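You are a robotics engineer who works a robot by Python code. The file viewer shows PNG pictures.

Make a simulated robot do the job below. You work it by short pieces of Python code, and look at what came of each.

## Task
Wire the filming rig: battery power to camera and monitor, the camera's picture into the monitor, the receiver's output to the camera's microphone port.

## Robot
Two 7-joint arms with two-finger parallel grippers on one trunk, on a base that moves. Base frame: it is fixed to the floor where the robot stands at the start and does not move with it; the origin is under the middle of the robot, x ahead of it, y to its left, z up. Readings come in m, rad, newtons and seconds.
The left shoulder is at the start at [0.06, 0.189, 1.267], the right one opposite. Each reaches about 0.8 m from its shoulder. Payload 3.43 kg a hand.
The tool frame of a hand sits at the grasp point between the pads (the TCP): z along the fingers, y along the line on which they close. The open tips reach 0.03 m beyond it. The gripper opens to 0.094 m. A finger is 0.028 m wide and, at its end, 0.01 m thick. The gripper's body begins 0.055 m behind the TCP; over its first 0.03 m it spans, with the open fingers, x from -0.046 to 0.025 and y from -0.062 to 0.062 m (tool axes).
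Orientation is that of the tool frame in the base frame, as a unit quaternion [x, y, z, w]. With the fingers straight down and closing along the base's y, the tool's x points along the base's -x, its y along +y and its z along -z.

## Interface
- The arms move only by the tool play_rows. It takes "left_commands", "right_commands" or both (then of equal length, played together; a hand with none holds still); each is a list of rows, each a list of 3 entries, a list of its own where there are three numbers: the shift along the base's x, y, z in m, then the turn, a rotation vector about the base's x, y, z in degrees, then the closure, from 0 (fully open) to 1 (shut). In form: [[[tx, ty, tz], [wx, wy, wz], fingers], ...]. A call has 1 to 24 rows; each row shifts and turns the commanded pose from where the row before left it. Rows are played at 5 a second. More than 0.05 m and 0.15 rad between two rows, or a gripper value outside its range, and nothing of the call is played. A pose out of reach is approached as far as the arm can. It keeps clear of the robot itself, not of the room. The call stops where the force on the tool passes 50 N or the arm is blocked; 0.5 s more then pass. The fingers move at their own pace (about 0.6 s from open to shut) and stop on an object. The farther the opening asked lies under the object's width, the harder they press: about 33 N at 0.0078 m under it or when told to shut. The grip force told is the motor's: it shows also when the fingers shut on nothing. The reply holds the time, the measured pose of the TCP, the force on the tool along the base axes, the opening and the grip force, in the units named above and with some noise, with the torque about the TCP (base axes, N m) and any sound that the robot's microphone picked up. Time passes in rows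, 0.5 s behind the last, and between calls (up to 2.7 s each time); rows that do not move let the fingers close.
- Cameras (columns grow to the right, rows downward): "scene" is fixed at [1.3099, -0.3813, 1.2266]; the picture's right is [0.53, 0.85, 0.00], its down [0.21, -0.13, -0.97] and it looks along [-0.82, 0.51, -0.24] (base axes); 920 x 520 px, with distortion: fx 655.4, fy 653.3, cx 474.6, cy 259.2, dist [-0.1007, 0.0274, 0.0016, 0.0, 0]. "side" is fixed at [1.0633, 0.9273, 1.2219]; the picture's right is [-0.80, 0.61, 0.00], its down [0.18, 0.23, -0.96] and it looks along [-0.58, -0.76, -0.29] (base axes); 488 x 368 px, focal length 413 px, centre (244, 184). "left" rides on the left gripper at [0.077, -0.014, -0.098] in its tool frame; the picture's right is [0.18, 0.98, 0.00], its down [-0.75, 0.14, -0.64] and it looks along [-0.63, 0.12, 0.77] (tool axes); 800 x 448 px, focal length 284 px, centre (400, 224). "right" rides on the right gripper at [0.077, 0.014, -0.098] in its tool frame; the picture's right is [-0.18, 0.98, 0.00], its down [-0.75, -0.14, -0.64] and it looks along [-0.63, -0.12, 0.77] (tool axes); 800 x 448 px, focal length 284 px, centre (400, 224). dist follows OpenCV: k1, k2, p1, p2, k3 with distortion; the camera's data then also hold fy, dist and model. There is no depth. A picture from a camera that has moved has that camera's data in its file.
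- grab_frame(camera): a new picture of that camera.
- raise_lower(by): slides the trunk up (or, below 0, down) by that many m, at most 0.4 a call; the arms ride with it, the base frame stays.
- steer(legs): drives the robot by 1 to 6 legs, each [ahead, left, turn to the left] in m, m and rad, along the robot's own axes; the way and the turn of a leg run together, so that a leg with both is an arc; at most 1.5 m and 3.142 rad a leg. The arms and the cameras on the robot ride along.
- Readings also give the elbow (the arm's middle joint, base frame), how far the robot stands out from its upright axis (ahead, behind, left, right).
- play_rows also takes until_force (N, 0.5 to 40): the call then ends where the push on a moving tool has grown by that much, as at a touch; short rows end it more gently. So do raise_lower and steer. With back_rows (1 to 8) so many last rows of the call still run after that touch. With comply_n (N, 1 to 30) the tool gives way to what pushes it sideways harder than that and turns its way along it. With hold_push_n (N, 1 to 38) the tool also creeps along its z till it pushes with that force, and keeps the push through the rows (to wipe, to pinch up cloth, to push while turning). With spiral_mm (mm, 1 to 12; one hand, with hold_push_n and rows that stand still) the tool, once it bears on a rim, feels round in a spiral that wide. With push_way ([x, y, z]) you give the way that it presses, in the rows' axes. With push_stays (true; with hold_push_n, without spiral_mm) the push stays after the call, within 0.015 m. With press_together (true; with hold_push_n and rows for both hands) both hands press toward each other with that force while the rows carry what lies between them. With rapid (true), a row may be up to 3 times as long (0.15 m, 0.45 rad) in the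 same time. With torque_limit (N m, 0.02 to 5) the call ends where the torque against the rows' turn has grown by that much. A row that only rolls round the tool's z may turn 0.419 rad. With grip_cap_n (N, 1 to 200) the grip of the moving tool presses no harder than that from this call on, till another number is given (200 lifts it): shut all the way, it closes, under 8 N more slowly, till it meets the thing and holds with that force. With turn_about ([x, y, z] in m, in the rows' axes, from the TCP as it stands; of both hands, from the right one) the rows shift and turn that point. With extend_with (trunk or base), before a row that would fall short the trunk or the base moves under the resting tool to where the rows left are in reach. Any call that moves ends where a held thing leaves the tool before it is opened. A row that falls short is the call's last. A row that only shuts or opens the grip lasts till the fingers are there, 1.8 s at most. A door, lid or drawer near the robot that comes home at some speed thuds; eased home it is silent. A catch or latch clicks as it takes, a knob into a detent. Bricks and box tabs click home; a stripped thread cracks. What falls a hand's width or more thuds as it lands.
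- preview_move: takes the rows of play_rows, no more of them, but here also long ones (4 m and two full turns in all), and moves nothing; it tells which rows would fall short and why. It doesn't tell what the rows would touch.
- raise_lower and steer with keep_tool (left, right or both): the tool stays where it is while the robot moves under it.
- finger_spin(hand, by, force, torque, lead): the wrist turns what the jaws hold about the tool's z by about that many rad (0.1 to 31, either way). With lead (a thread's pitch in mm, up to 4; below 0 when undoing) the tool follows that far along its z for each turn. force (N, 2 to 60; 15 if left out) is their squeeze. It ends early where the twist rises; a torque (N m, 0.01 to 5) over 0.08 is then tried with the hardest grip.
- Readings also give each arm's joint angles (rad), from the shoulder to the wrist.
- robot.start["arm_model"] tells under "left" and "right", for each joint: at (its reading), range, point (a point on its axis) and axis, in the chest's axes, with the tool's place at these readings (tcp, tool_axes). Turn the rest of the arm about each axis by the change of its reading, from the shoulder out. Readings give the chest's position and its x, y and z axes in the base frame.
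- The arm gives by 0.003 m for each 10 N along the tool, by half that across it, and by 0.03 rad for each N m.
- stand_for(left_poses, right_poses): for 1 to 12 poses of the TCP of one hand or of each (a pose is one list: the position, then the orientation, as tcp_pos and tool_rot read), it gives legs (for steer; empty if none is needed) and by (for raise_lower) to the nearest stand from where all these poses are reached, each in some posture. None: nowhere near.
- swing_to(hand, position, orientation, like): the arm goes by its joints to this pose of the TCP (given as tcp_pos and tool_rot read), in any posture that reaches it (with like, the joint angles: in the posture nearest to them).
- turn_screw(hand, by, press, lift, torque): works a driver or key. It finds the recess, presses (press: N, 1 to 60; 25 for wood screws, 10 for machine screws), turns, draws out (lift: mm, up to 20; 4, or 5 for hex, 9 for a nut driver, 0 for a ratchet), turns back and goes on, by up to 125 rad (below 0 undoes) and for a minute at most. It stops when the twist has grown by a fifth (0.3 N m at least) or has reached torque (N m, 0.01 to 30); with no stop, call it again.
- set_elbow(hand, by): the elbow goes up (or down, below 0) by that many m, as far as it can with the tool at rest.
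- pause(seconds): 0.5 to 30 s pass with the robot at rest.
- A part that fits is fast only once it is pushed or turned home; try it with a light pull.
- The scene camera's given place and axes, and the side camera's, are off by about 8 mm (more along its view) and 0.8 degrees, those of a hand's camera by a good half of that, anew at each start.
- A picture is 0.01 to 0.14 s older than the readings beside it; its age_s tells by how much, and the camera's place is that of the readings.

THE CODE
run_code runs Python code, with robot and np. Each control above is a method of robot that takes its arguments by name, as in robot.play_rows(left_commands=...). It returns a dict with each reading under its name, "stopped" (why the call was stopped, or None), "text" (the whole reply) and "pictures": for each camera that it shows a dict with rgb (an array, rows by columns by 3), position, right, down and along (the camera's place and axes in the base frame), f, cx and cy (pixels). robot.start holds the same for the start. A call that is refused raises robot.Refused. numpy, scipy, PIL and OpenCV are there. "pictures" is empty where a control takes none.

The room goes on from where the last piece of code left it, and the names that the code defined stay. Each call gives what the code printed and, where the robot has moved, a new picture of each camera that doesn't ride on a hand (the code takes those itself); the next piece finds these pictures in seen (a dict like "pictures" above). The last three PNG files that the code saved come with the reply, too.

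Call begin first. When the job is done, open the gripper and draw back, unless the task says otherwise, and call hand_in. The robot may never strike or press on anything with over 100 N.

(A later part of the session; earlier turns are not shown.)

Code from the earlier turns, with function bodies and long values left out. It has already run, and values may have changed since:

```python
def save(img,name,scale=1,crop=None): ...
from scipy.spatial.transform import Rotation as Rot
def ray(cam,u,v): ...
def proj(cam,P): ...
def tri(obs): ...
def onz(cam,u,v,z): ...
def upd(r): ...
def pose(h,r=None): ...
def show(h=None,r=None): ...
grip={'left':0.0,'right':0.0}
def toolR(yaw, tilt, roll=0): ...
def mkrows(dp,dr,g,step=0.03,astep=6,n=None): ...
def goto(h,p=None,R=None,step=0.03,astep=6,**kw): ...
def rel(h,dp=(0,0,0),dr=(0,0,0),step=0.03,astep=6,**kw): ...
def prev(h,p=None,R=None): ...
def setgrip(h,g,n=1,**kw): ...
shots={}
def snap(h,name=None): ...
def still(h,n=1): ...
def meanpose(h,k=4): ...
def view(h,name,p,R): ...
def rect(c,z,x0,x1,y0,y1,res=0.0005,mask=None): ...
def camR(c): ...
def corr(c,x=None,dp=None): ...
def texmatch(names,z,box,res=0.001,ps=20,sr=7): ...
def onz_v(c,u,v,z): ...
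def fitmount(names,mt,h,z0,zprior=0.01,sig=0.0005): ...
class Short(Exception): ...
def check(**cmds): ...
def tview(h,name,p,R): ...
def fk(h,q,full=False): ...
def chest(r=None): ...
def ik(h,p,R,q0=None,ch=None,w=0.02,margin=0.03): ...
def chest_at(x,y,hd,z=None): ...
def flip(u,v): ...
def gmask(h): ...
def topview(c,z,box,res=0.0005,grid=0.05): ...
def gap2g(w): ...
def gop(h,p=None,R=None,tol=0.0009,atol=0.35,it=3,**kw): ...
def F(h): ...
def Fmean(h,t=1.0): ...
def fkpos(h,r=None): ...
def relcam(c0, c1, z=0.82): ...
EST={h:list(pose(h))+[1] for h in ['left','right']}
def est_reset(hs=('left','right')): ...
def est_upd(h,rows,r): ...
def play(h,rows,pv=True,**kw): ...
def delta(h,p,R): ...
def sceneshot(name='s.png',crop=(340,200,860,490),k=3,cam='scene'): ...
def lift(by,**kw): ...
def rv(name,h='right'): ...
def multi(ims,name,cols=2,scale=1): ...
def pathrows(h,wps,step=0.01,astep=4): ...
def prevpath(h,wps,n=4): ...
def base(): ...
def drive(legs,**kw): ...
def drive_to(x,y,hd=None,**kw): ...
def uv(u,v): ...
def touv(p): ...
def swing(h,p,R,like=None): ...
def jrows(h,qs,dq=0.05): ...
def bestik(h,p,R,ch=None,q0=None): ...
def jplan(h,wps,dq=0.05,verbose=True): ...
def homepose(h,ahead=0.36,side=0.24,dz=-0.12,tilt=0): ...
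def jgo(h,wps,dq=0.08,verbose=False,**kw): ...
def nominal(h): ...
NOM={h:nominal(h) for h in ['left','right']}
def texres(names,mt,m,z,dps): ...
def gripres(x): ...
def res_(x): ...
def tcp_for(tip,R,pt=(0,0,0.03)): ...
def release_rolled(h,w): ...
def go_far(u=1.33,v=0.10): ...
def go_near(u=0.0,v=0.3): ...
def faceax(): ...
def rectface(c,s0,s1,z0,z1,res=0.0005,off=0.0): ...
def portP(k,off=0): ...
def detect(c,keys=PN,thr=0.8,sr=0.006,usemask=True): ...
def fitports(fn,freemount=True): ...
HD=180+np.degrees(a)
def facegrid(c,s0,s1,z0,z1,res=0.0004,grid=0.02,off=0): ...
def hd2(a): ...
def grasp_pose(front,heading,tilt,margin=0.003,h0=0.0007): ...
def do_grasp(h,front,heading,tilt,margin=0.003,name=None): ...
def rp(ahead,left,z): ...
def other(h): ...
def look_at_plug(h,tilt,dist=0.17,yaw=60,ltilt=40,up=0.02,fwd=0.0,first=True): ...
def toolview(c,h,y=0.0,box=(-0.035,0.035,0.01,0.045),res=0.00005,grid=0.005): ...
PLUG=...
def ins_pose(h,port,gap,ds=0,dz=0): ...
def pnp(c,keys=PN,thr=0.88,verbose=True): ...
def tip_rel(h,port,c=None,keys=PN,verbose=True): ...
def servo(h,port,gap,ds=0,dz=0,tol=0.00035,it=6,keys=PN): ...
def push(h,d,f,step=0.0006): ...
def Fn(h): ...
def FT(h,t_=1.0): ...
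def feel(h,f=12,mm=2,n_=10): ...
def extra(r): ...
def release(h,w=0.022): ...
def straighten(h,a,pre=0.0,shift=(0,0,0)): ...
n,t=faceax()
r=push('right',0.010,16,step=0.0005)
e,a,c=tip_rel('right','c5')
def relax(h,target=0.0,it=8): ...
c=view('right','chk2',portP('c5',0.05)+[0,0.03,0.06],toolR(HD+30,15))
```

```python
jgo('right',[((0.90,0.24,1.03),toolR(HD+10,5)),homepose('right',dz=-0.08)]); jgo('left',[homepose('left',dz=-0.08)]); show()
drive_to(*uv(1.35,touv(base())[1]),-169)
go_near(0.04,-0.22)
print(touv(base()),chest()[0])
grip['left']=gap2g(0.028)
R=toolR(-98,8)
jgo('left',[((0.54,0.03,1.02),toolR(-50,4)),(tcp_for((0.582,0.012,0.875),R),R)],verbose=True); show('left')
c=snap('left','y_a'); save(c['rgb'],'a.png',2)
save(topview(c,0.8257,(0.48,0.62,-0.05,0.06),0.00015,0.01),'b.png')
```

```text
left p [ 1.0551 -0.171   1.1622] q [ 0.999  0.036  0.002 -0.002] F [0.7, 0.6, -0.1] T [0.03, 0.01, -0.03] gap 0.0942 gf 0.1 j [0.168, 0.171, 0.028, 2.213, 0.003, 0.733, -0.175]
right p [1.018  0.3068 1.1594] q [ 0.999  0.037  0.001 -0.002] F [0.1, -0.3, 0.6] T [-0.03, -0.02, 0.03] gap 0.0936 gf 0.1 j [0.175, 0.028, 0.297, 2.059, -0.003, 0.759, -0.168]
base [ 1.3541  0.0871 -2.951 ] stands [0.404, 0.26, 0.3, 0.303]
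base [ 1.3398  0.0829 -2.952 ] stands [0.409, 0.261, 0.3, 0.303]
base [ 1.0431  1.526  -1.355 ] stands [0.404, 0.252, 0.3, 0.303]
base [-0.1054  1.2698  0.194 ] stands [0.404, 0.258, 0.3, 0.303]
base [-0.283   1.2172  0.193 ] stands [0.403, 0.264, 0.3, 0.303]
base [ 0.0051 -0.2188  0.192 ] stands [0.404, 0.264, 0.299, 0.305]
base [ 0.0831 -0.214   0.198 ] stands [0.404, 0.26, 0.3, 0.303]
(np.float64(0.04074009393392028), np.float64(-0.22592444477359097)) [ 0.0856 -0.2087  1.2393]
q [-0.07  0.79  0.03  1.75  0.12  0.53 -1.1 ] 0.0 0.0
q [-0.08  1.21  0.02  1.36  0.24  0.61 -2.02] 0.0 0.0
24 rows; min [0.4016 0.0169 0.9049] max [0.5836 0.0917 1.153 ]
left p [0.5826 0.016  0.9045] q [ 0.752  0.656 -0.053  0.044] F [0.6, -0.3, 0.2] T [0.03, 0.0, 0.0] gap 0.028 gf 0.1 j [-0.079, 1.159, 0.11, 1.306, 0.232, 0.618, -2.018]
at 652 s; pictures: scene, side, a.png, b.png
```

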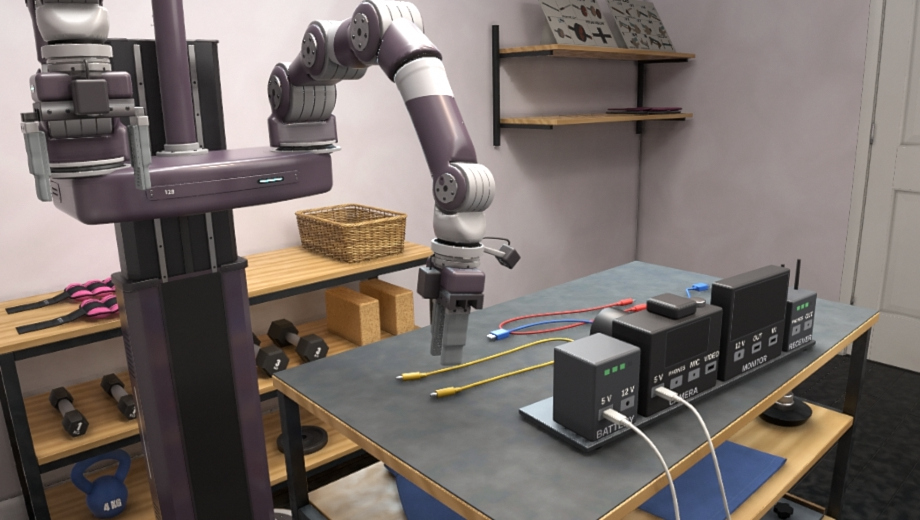

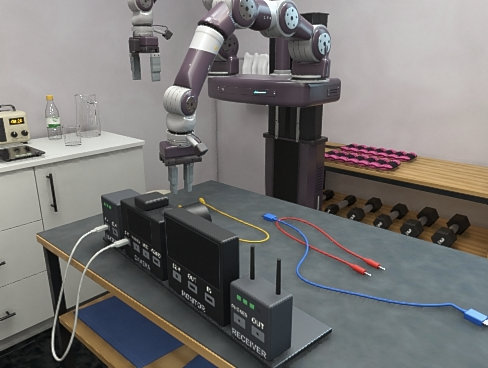

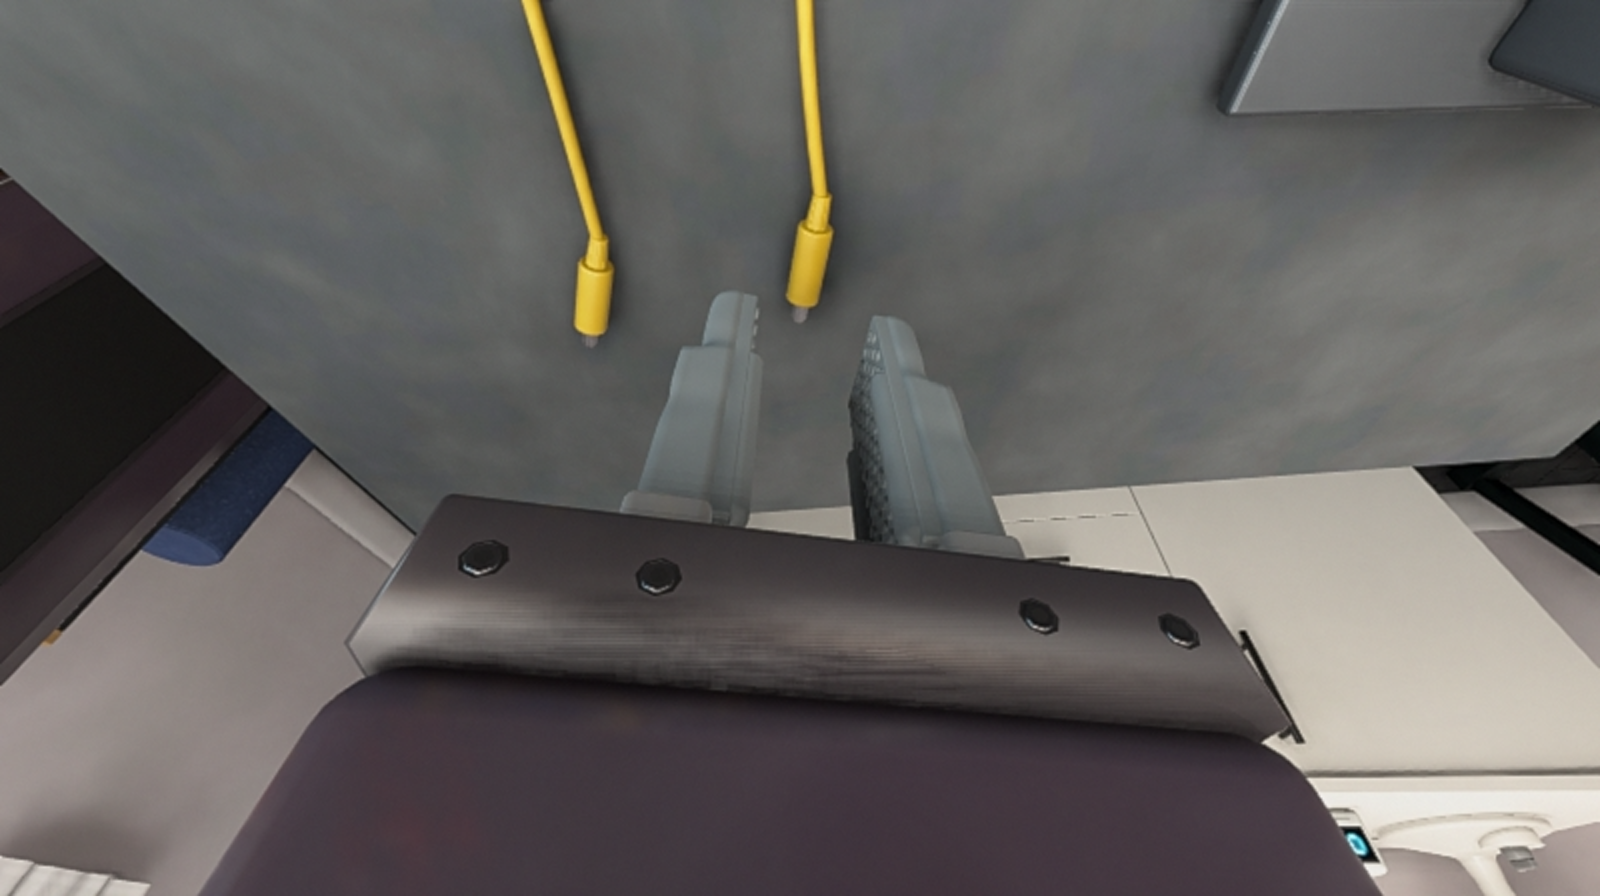

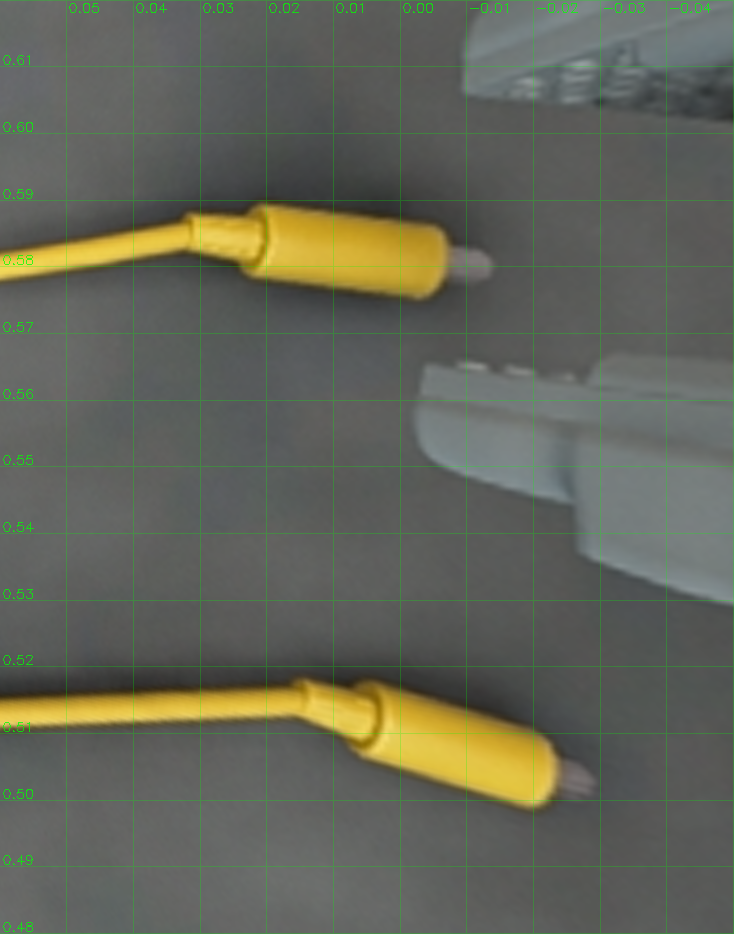

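```python
do_grasp('left',(0.5807,-0.0035),-97,7,name='gy2')
def inhand(h,c,front,heading,zaxis,L):
    p,R=pose(h,c['state']); tip=np.array([front[0],front[1],0.8203+zaxis])+hd2(heading)*L
    return R.inv().apply(tip-p)
print(inhand('left',shots['gy2'],(0.5807,-0.0035),-97,0.0055,0.010))
```

```text
STOPPED: stopped in row 14 (left hand): the force on the tool changed by as much as was asked; the commanded pose now lies on the row's line, as far along as the tool got
left p [0.5833 0.0163 0.8516] q [ 0.749  0.659 -0.047  0.041] F [0.5, -1.3, -0.5] T [0.03, 0.0, 0.01] gap 0.028 gf 0.1 j [-0.084, 1.3, 0.119, 1.192, 0.225, 0.569, -2.004]
planned [0.5832 0.0169 0.8525]
F [-0.3 -0.1  0.2]
F [-0.1 -0.4 -0.3]
left p [0.5836 0.0158 0.8517] q [ 0.748  0.661 -0.046  0.041] F [-0.1, -0.4, -0.3] T [-0.01, -0.01, -0.03] gap 0.0097 gf 33.4 j [-0.086, 1.302, 0.117, 1.19, 0.223, 0.572, -1.995]
left p [0.5824 0.0168 0.8715] q [ 0.748  0.661 -0.046  0.041] F [0.2, -0.9, 0.1] T [0.01, -0.02, -0.05] gap 0.0097 gf 32.9 j [-0.084, 1.241, 0.124, 1.237, 0.22, 0.579, -1.991]
[-0.0261 -0.0005  0.0293]
at 661 s; pictures: scene, side, a.png
```

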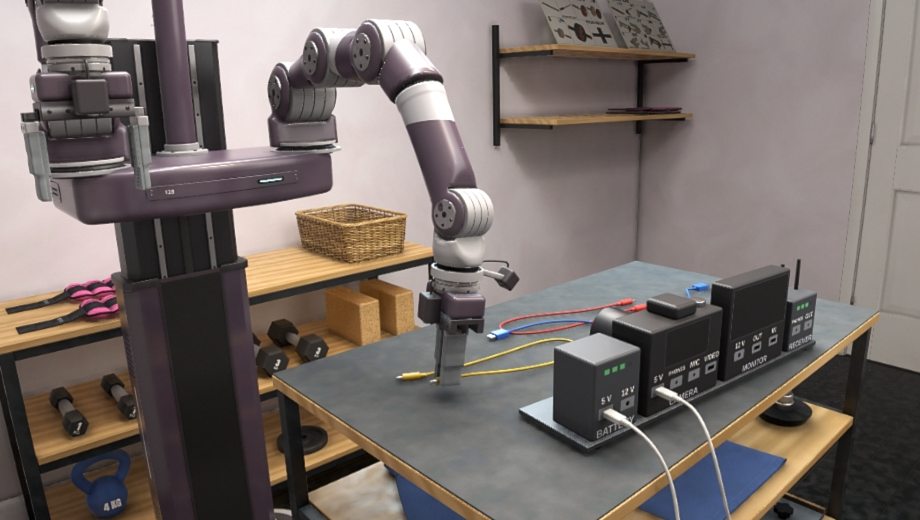

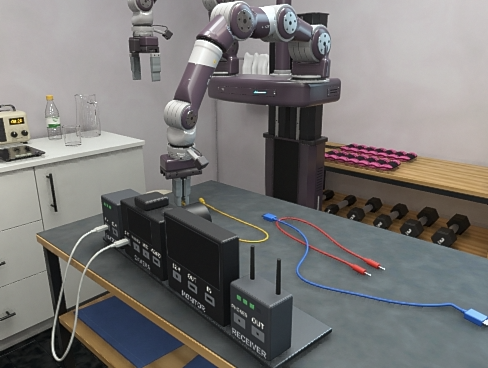

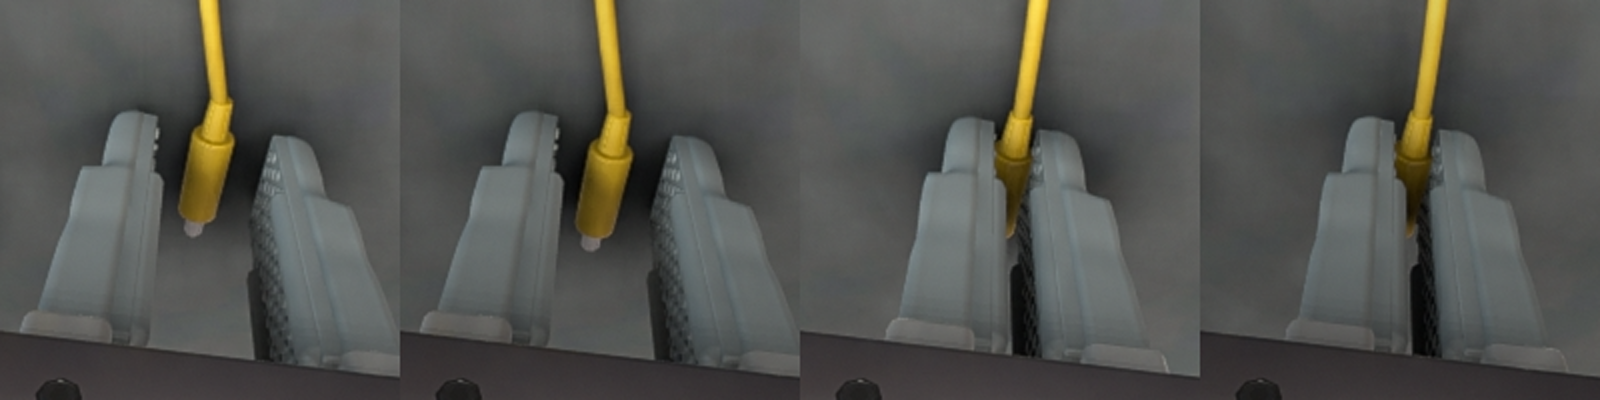

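```python
upd(robot.pause(seconds=0.5)); show()
W=[((0.575,0.05,0.96),toolR(-85,7)),((0.55,0.13,1.05),toolR(-50,7))]
t_=prevpath('left',W,8)
if 'every' in t_:
    play('left',pathrows('left',W,0.01,4))
    drive_to(*uv(0.04,-0.04),11)
    goto('left',(0.50,0.33,1.05),toolR(-5,7),step=0.01,astep=4)
show()
a_=sceneshot(crop=(340,160,860,490))
```

```text
left p [0.5823 0.0167 0.8714] q [ 0.748  0.661 -0.046  0.041] F [-0.4, 0.7, 0.8] T [0.0, 0.01, 0.02] gap 0.0097 gf 33.2 j [-0.084, 1.241, 0.124, 1.237, 0.22, 0.579, -1.991]
right p [ 0.4792 -0.3767  1.1593] q [-0.096  0.995  0.    -0.001] F [0.2, -0.2, -0.1] T [-0.01, 0.01, 0.01] gap 0.0936 gf 0.1 j [0.176, 0.024, 0.298, 2.061, -0.003, 0.757, -0.169]
every row is in reach
base [ 0.0487 -0.03    0.192 ] stands [0.574, 0.259, 0.34, 0.304]
left p [0.5    0.331  1.0483] q [ 0.043  0.997 -0.004  0.061] F [0.0, 0.5, -0.5] T [0.0, 0.05, -0.02] gap 0.0097 gf 32.7 j [0.197, 0.686, 0.14, 1.655, 0.112, 0.555, -0.569]
right p [ 0.4432 -0.1983  1.1604] q [-0.093  0.996 -0.002  0.   ] F [-0.4, 0.1, 1.2] T [-0.03, 0.01, -0.01] gap 0.0936 gf 0.0 j [0.176, 0.026, 0.297, 2.059, -0.003, 0.757, -0.169]
at 671 s; pictures: scene, side, s.png
```

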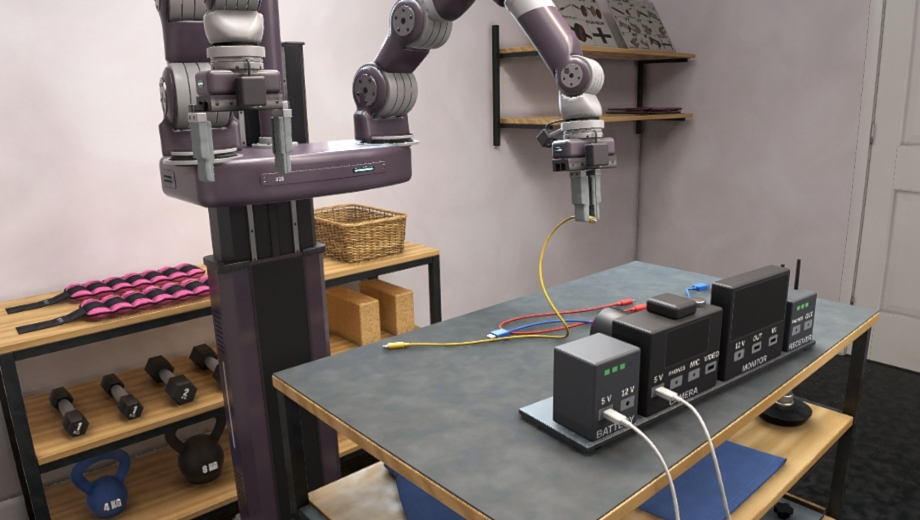

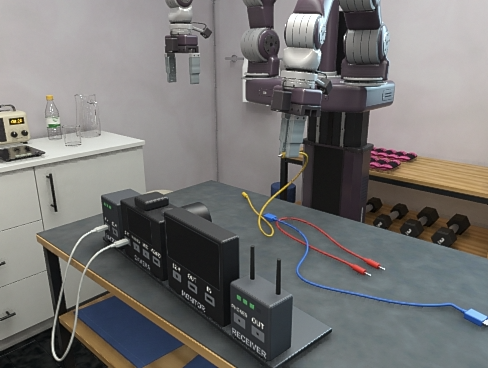

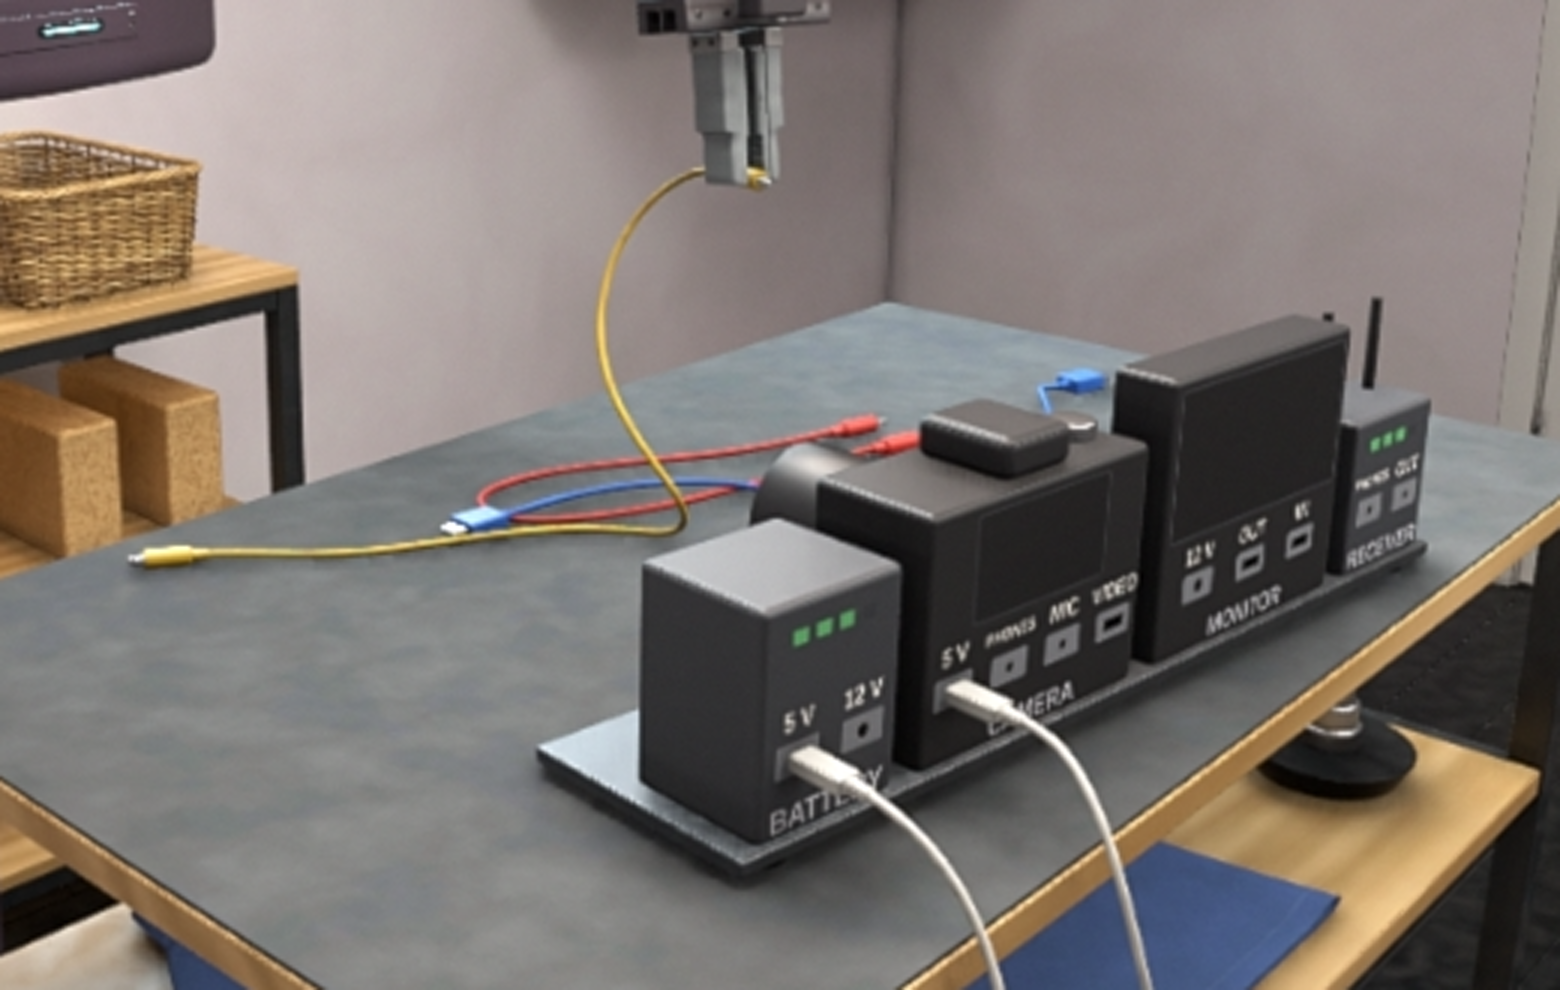

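```python
goto('left',(0.52,0.33,1.04),toolR(-35,7),step=0.01,astep=3)
upd(robot.pause(seconds=1))
grip['right']=gap2g(0.028)
jgo('right',[((0.45,0.0,0.98),toolR(-70,5))],verbose=True); show('right')
c=snap('right','y_b'); save(c['rgb'],'a.png',2)
save(topview(c,0.8255,(0.33,0.55,-0.06,0.14),0.00025,0.01),'b.png')
```

```text
q [-0.44  0.63  0.35  1.81 -0.23  0.38  2.06] 0.0 0.0
28 rows; min [ 0.4471 -0.1931  0.9799] max [ 0.4752 -0.0015  1.1551]
right p [0.4509 0.0012 0.9797] q [ 0.572  0.819 -0.025  0.035] F [-0.4, 0.0, 0.2] T [0.01, 0.03, -0.03] gap 0.0285 gf 0.1 j [-0.438, 0.536, 0.529, 1.695, -0.208, 0.412, 2.044]
at 683 s; pictures: scene, side, a.png, b.png
```

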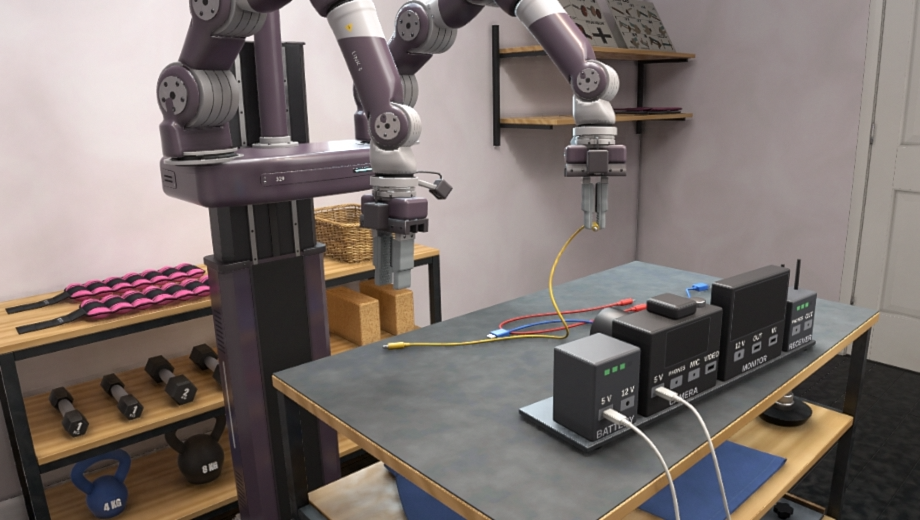

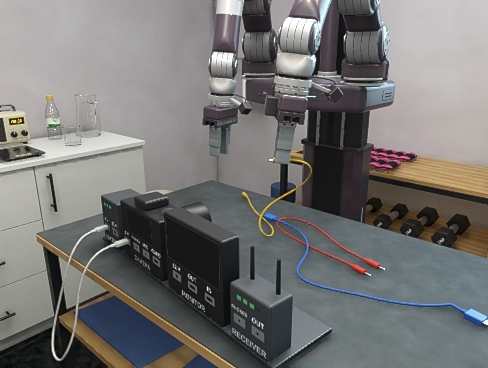

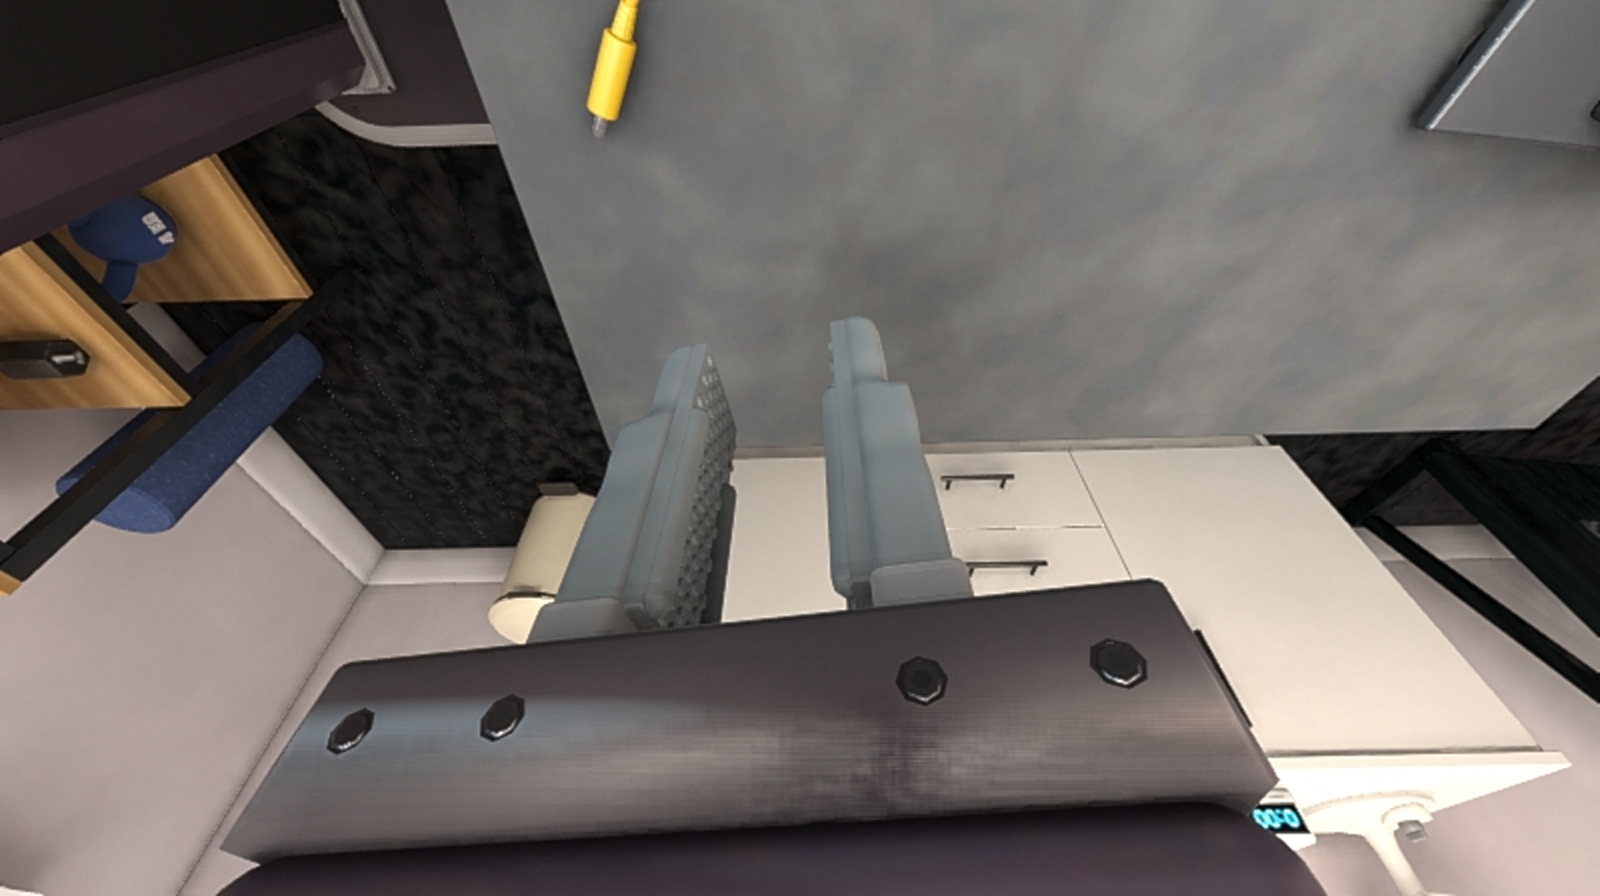

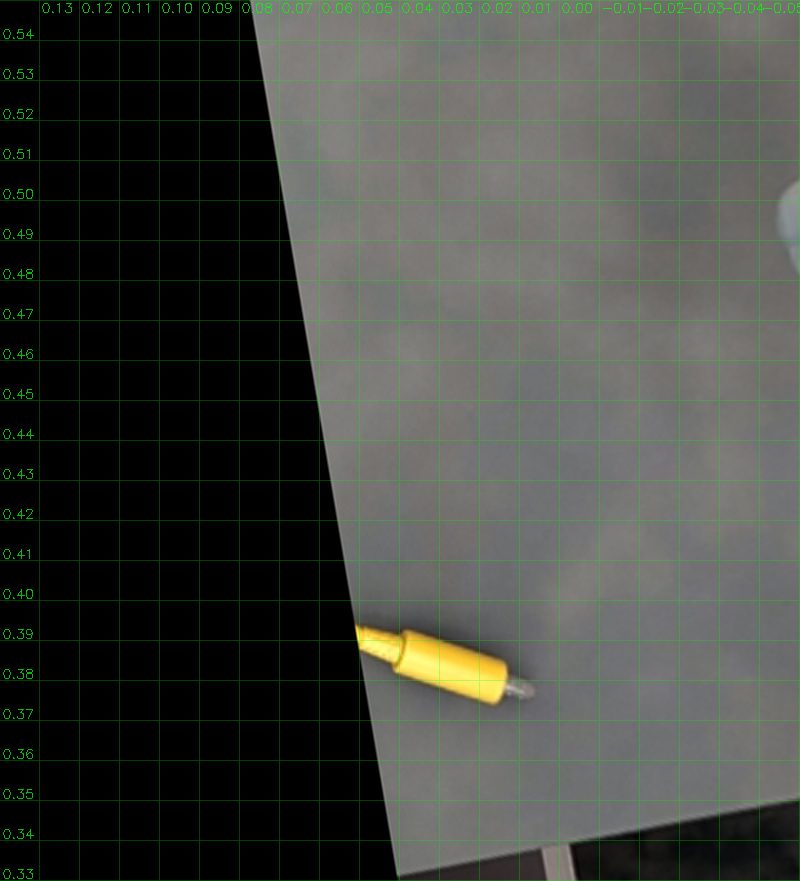

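```python
PLUG['left']=dict(tip=np.array([-0.0261,0,0.0293]),tilt=7.0,L=0.010)
c=snap('right','y1a'); save(c['rgb'],'a.png')
save(topview(c,0.826,(0.33,0.45,-0.05,0.10),res=0.0002,grid=0.01),'b.png')
show('left'); show('right')
```

```text
left p [0.5201 0.3311 1.0381] q [ 0.3    0.952 -0.017  0.057] F [0.4, 0.7, 0.1] T [-0.04, 0.0, 0.0] gap 0.0097 gf 33.0 j [0.199, 0.773, 0.124, 1.529, 0.164, 0.653, -1.127]
right p [0.4509 0.0012 0.9797] q [ 0.572  0.819 -0.025  0.035] F [-0.4, 0.0, 0.2] T [0.01, 0.03, -0.03] gap 0.0285 gf 0.1 j [-0.438, 0.536, 0.529, 1.695, -0.208, 0.412, 2.044]
at 683 s; pictures: a.png, b.png
```

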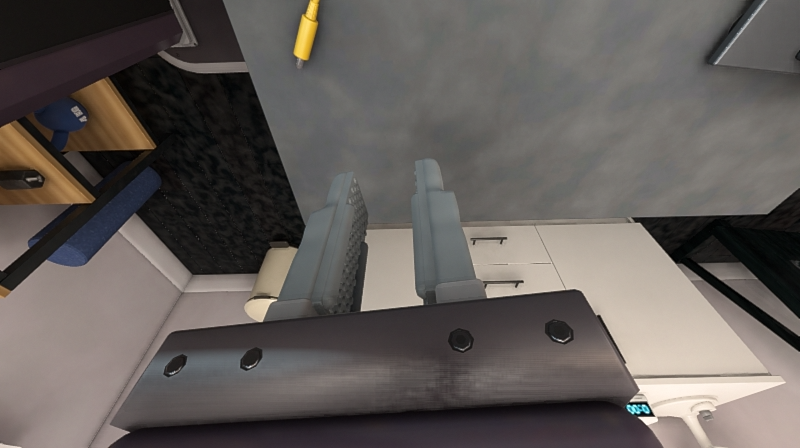

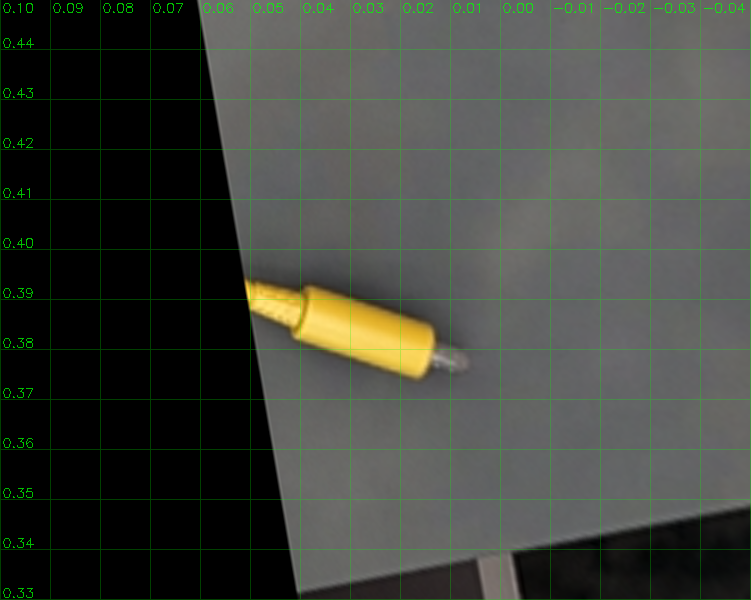

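```python
p,R=grasp_pose((0.3795,0.0148),-107,22)
print(p)
for dz in (0,0.06):
    print(bestik('right',p+[0,0,dz],R))
print(base(), chest()[0])
print(robot.start['arm_model']['right'])
```

```text
[0.3875 0.0408 0.8541]
(array([-0.682 ,  1.0362,  0.5002,  1.2957, -0.2355,  0.6777,  2.9522]), np.float64(1.4829758258224718e-07), np.float64(9.948615100936753e-06))
(array([-0.6821,  0.8545,  0.4992,  1.4204, -0.2201,  0.7343,  2.932 ]), np.float64(1.1276384407289609e-07), np.float64(9.19228981711622e-06))
[ 0.0487 -0.0301  0.192 ] [ 0.0517 -0.0271  1.2397]
{'at': [0.40631, 0.00436, 0.16755, 2.27381, -0.00017, 0.69586, -0.40614], 'range': [[-2.25147, 2.25147], [-0.31416, 2.70526], [-0.45379, 1.65806], [0.03491, 2.56563], [-2.86234, 2.86234], [-2.00713, 0.95993], [-3.00197, 3.00197]], 'point': [[0.0591, -0.1888, -0.0996], [0.059, -0.1888, 0.0004], [0.0595, -0.1891, 0.1592], [0.1157, -0.2133, 0.3097], [0.1912, -0.2458, 0.2656], [0.2996, -0.2924, 0.1245], [0.2997, -0.2924, 0.0545]], 'axis': [[0.0008, 0.0, -1.0], [0.3952, 0.9186, 0.0003], [0.3952, 0.9186, 0.0003], [0.3952, 0.9186, 0.0003], [0.5895, -0.2534, -0.767], [0.3951, 0.9186, 0.0002], [0.0008, -0.0001, -1.0]], 'slides': [False, False, False, False, False, False, False], 'tcp': [0.2998, -0.2924, -0.0805], 'tool_axes': [[-1.0, 0.0, -0.0008], [0.0, 1.0, -0.0001], [0.0008, -0.0001, -1.0]]}
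at 683 s; pictures: none, as the robot has not moved
```

```python
r=drive_to(*uv(0.03,0.09),11,keep_tool='both'); print(r['stopped'],base()); show('left'); show('right')
print(bestik('right',p,R))
```

```text
base [0.0119 0.0921 0.19  ] stands [0.589, 0.255, 0.263, 0.264]
None [0.0119 0.0921 0.19  ]
left p [0.5202 0.3297 1.0386] q [ 0.3    0.952 -0.017  0.057] F [-0.4, -1.1, -1.3] T [-0.02, 0.01, 0.01] gap 0.0097 gf 32.8 j [-0.082, 0.78, 0.129, 1.504, 0.129, 0.639, -0.82]
right p [ 0.4516 -0.002   0.9798] q [ 0.572  0.819 -0.025  0.035] F [0.3, 0.3, -1.2] T [-0.03, -0.01, -0.01] gap 0.0285 gf 0.0 j [-0.082, 0.487, 0.555, 1.773, -0.267, 0.328, 1.747]
(array([-0.3833,  0.8304,  0.7993,  1.3206, -0.4875,  0.5431,  2.9047]), np.float64(1.942780546099469e-07), np.float64(1.6507237582041547e-05))
at 686 s; pictures: scene, side
```

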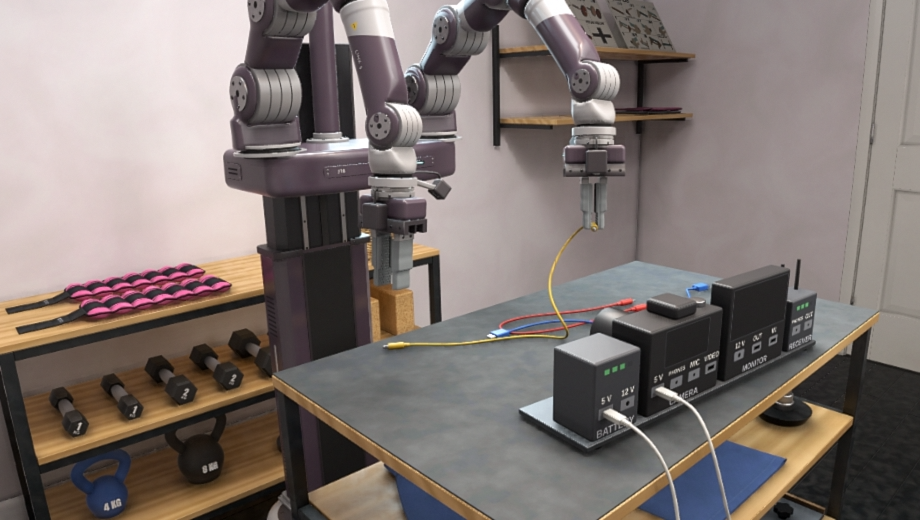

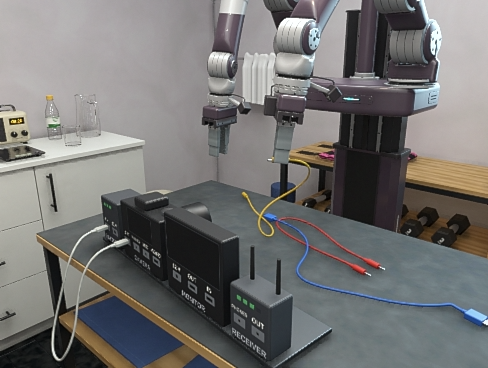

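```python
p,R=grasp_pose((0.3795,0.0148),-107,22)
r=jgo('right',[(p+[0,0,0.045],R)],dq=0.06,verbose=True); show('right')
upd(robot.pause(seconds=0.5))
c=snap('right','y1b'); save(c['rgb'],'a.png')
save(topview(c,0.8258,(0.35,0.42,-0.01,0.07),res=0.0001,grid=0.01),'b.png')
```

```text
q [-0.38  0.7   0.77  1.45 -0.46  0.58  2.87] 0.0 0.0
19 rows; min [0.3887 0.0015 0.8978] max [0.4487 0.042  0.9751]
right p [0.3865 0.0422 0.8993] q [ 0.79   0.582 -0.154  0.114] F [-0.5, -0.2, -0.2] T [-0.01, 0.01, -0.02] gap 0.0285 gf 0.0 j [-0.384, 0.714, 0.717, 1.497, -0.471, 0.564, 2.89]
at 691 s; pictures: scene, side, a.png, b.png
```

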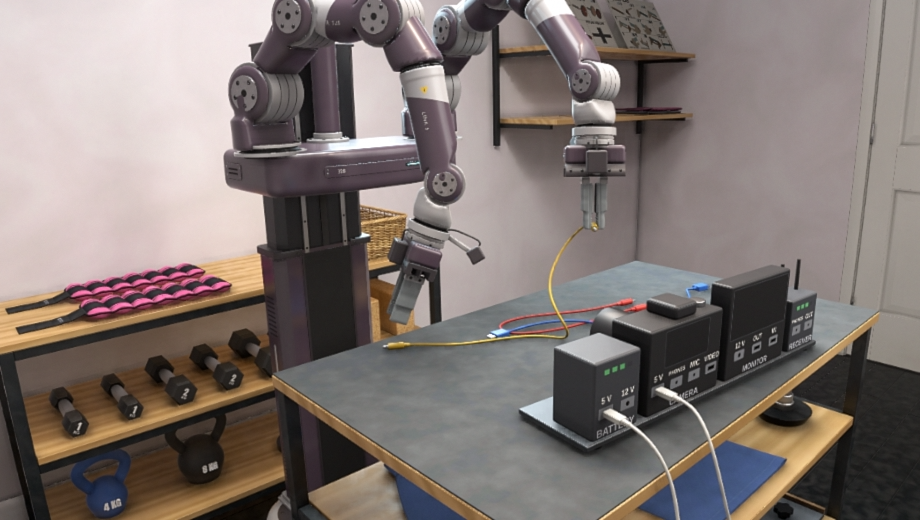

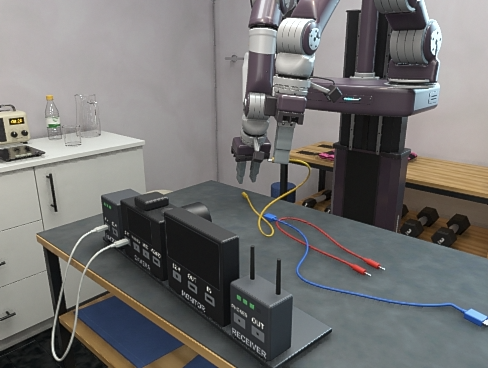

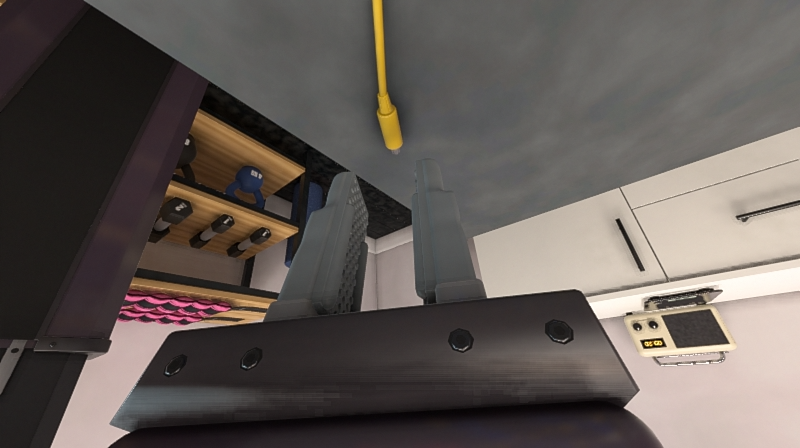

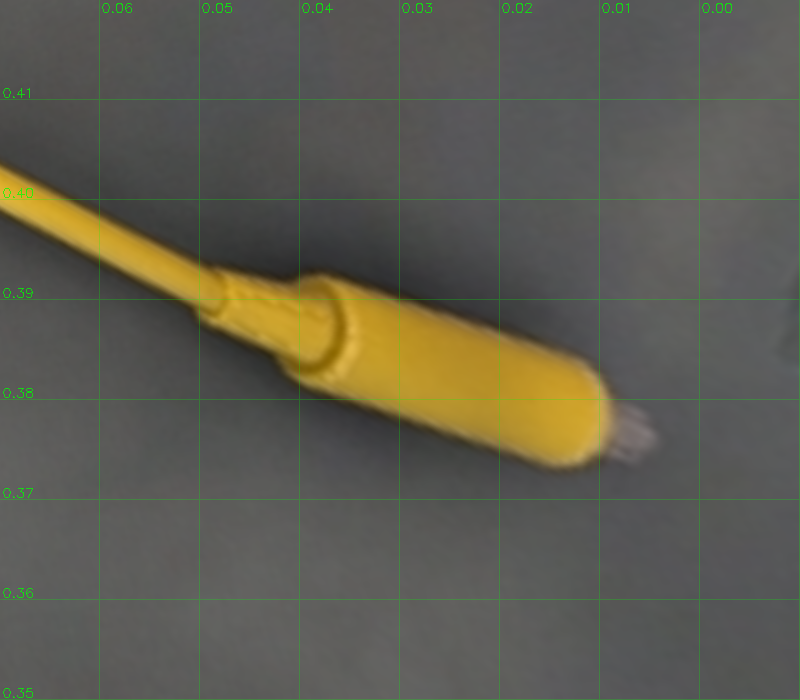

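```python
do_grasp('right',(0.3789,0.0145),-108.5,22,name='y1g')
t=inhand('right',shots['y1g'],(0.3789,0.0145),-108.5,0.0055,0.010); print(t)
```

```text
STOPPED: stopped in row 13 (right hand): the force on the tool changed by as much as was asked; the commanded pose now lies on the row's line, as far along as the tool got
right p [0.3878 0.0404 0.8534] q [ 0.798  0.572 -0.155  0.111] F [0.0, 0.3, 0.3] T [-0.01, 0.01, 0.0] gap 0.0285 gf 0.0 j [-0.37, 0.859, 0.735, 1.379, -0.49, 0.522, 2.929]
planned [0.3875 0.0403 0.8541]
F [ 0.3 -1.7  1.4]
F [ 0.1 -0.2  0. ]
right p [0.3869 0.0414 0.8531] q [ 0.798  0.571 -0.156  0.111] F [0.1, -0.2, 0.0] T [0.03, -0.04, -0.02] gap 0.0095 gf 33.1 j [-0.374, 0.86, 0.733, 1.377, -0.489, 0.525, 2.93]
right p [0.3879 0.0402 0.8733] q [ 0.798  0.571 -0.155  0.112] F [0.1, 0.7, 0.4] T [0.0, -0.01, 0.04] gap 0.0095 gf 32.8 j [-0.375, 0.796, 0.733, 1.426, -0.473, 0.541, 2.913]
[-0.025   0.0012  0.0396]
at 699 s; pictures: scene, side, a.png
```

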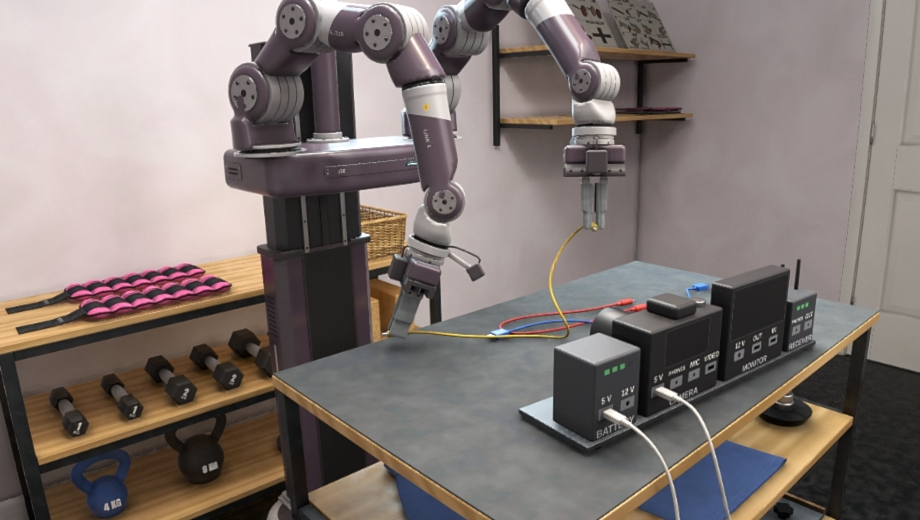

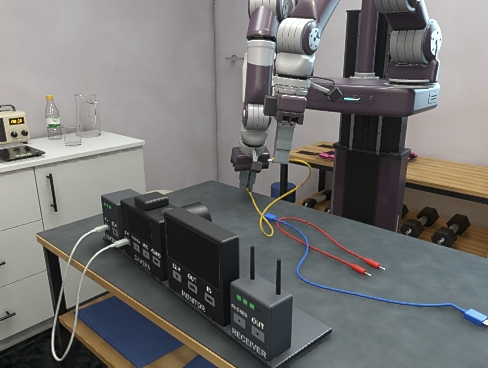

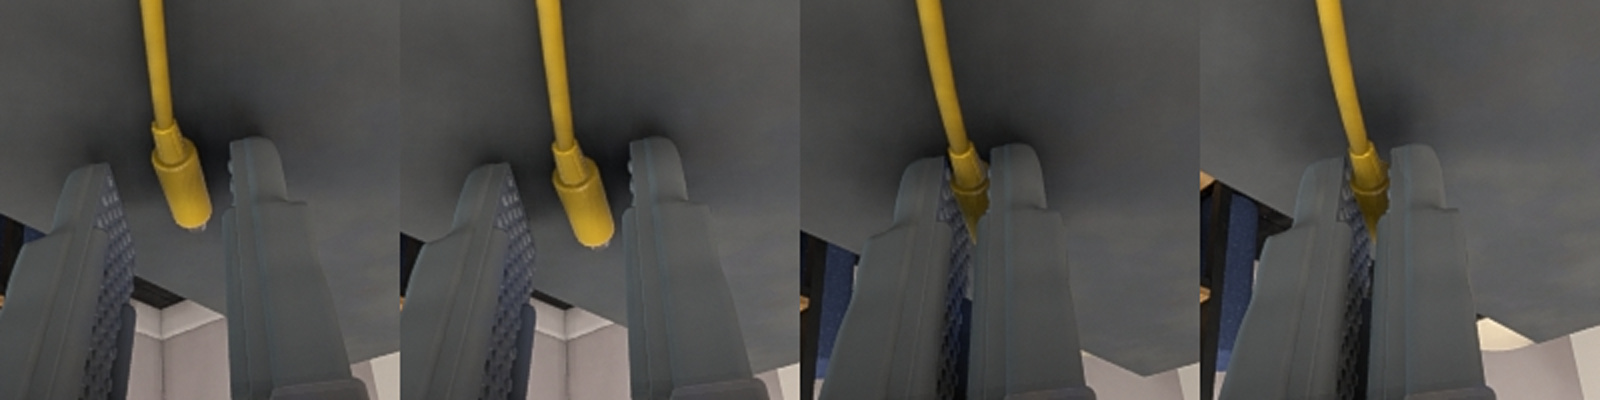

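```python
PLUG['right']=dict(tip=np.array([-0.0250,0,0.0396]),tilt=22.0,L=0.010)
r=jgo('right',[(np.array([0.41,0.04,0.98]),toolR(-90,20)),(np.array([0.46,0.02,1.08]),toolR(-30,15))],dq=0.06,verbose=True); show('right')
r=jgo('left',[(np.array([0.46,0.33,1.10]),toolR(11,7))],dq=0.06,verbose=True); show('left')
```

```text
q [-0.37  0.43  0.74  1.6  -0.52  0.62  2.6 ] 0.0 0.0
q [-0.2  -0.04  0.92  1.61 -0.42  0.52  1.27] 0.0 0.0
30 rows; min [0.3931 0.0203 0.8888] max [0.4621 0.0427 1.08  ]
right p [0.4574 0.0203 1.0782] q [ 0.254  0.958 -0.033  0.126] F [0.3, 0.4, -0.2] T [0.02, -0.03, 0.03] gap 0.0095 gf 33.0 j [-0.201, 0.211, 0.487, 1.916, -0.531, 0.414, 1.388]
q [-0.11  0.5   0.14  1.8  -0.02  0.58  0.13] 0.0 0.0
16 rows; min [0.4617 0.3299 1.0427] max [0.517  0.3316 1.0985]
left p [0.4598 0.3305 1.1002] q [-0.096  0.993  0.008  0.062] F [0.5, 0.2, -0.5] T [-0.01, -0.03, 0.01] gap 0.0097 gf 32.6 j [-0.11, 0.476, 0.168, 1.787, -0.035, 0.586, 0.138]
at 712 s; pictures: scene, side
```

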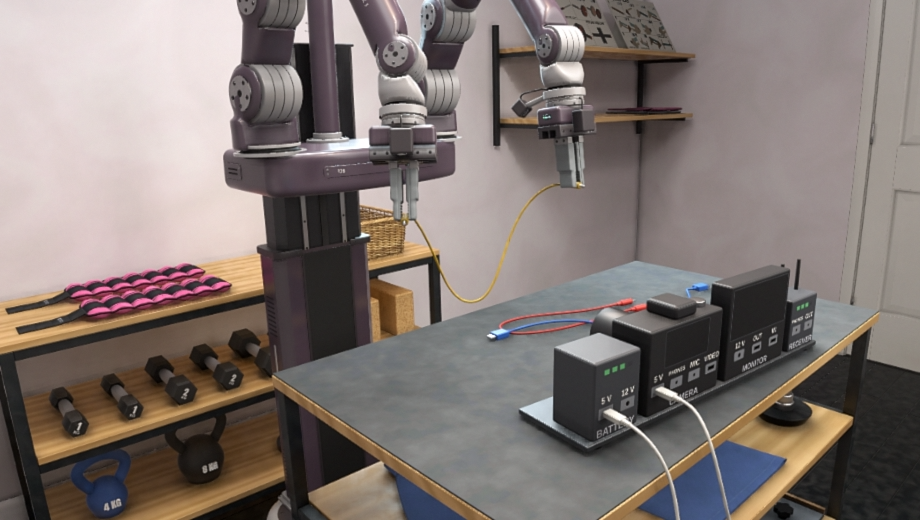

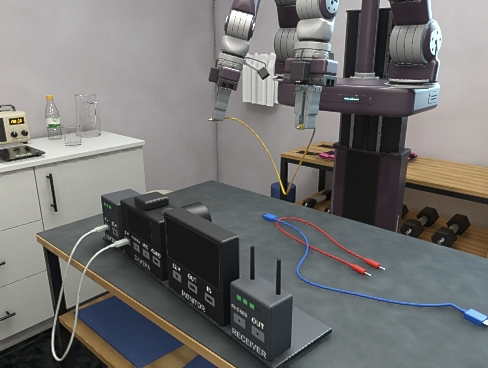

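```python
def look_at_plug(h,tilt,dist=0.17,yaw=60,ltilt=40,up=0.02,fwd=0.0,first=True,z=1.22):
    o=other(h); s=1 if h=='left' else -1; hd=np.degrees(base()[2])
    R=toolR(hd,tilt); p=rp(0.47,s*0.10,z)
    if first: jgo(h,[(p,R)],dq=0.06)
    tgt=p+R.apply([0,0,0.027])
    cam=tgt+hd2(hd-s*90)*dist+hd2(hd)*fwd+[0,0,up]
    Ro=toolR(hd+s*yaw,ltilt); po=cam-Ro.apply(NOM[o]['position'])
    jgo(o,[(po,Ro)],dq=0.06,verbose=True); upd(robot.pause(seconds=1)); return snap(o)
lift(0.12); print(chest()[0])
c=look_at_plug('right',22); save(c['rgb'],'a.png')
save(toolview(c,'right',box=(-0.04,0.035,0.005,0.05),res=0.00007),'b.png')
```

```text
[0.016  0.0943 1.3585]
q [-0.24  0.37  0.97  1.    1.09  0.55 -1.7 ] 0.0 0.0
31 rows; min [0.4637 0.1694 1.1864] max [0.5618 0.3235 1.2174]
camera in tool frame [-0.0065  0.1688  0.0016]
at 727 s; pictures: scene, side, a.png, b.png
```

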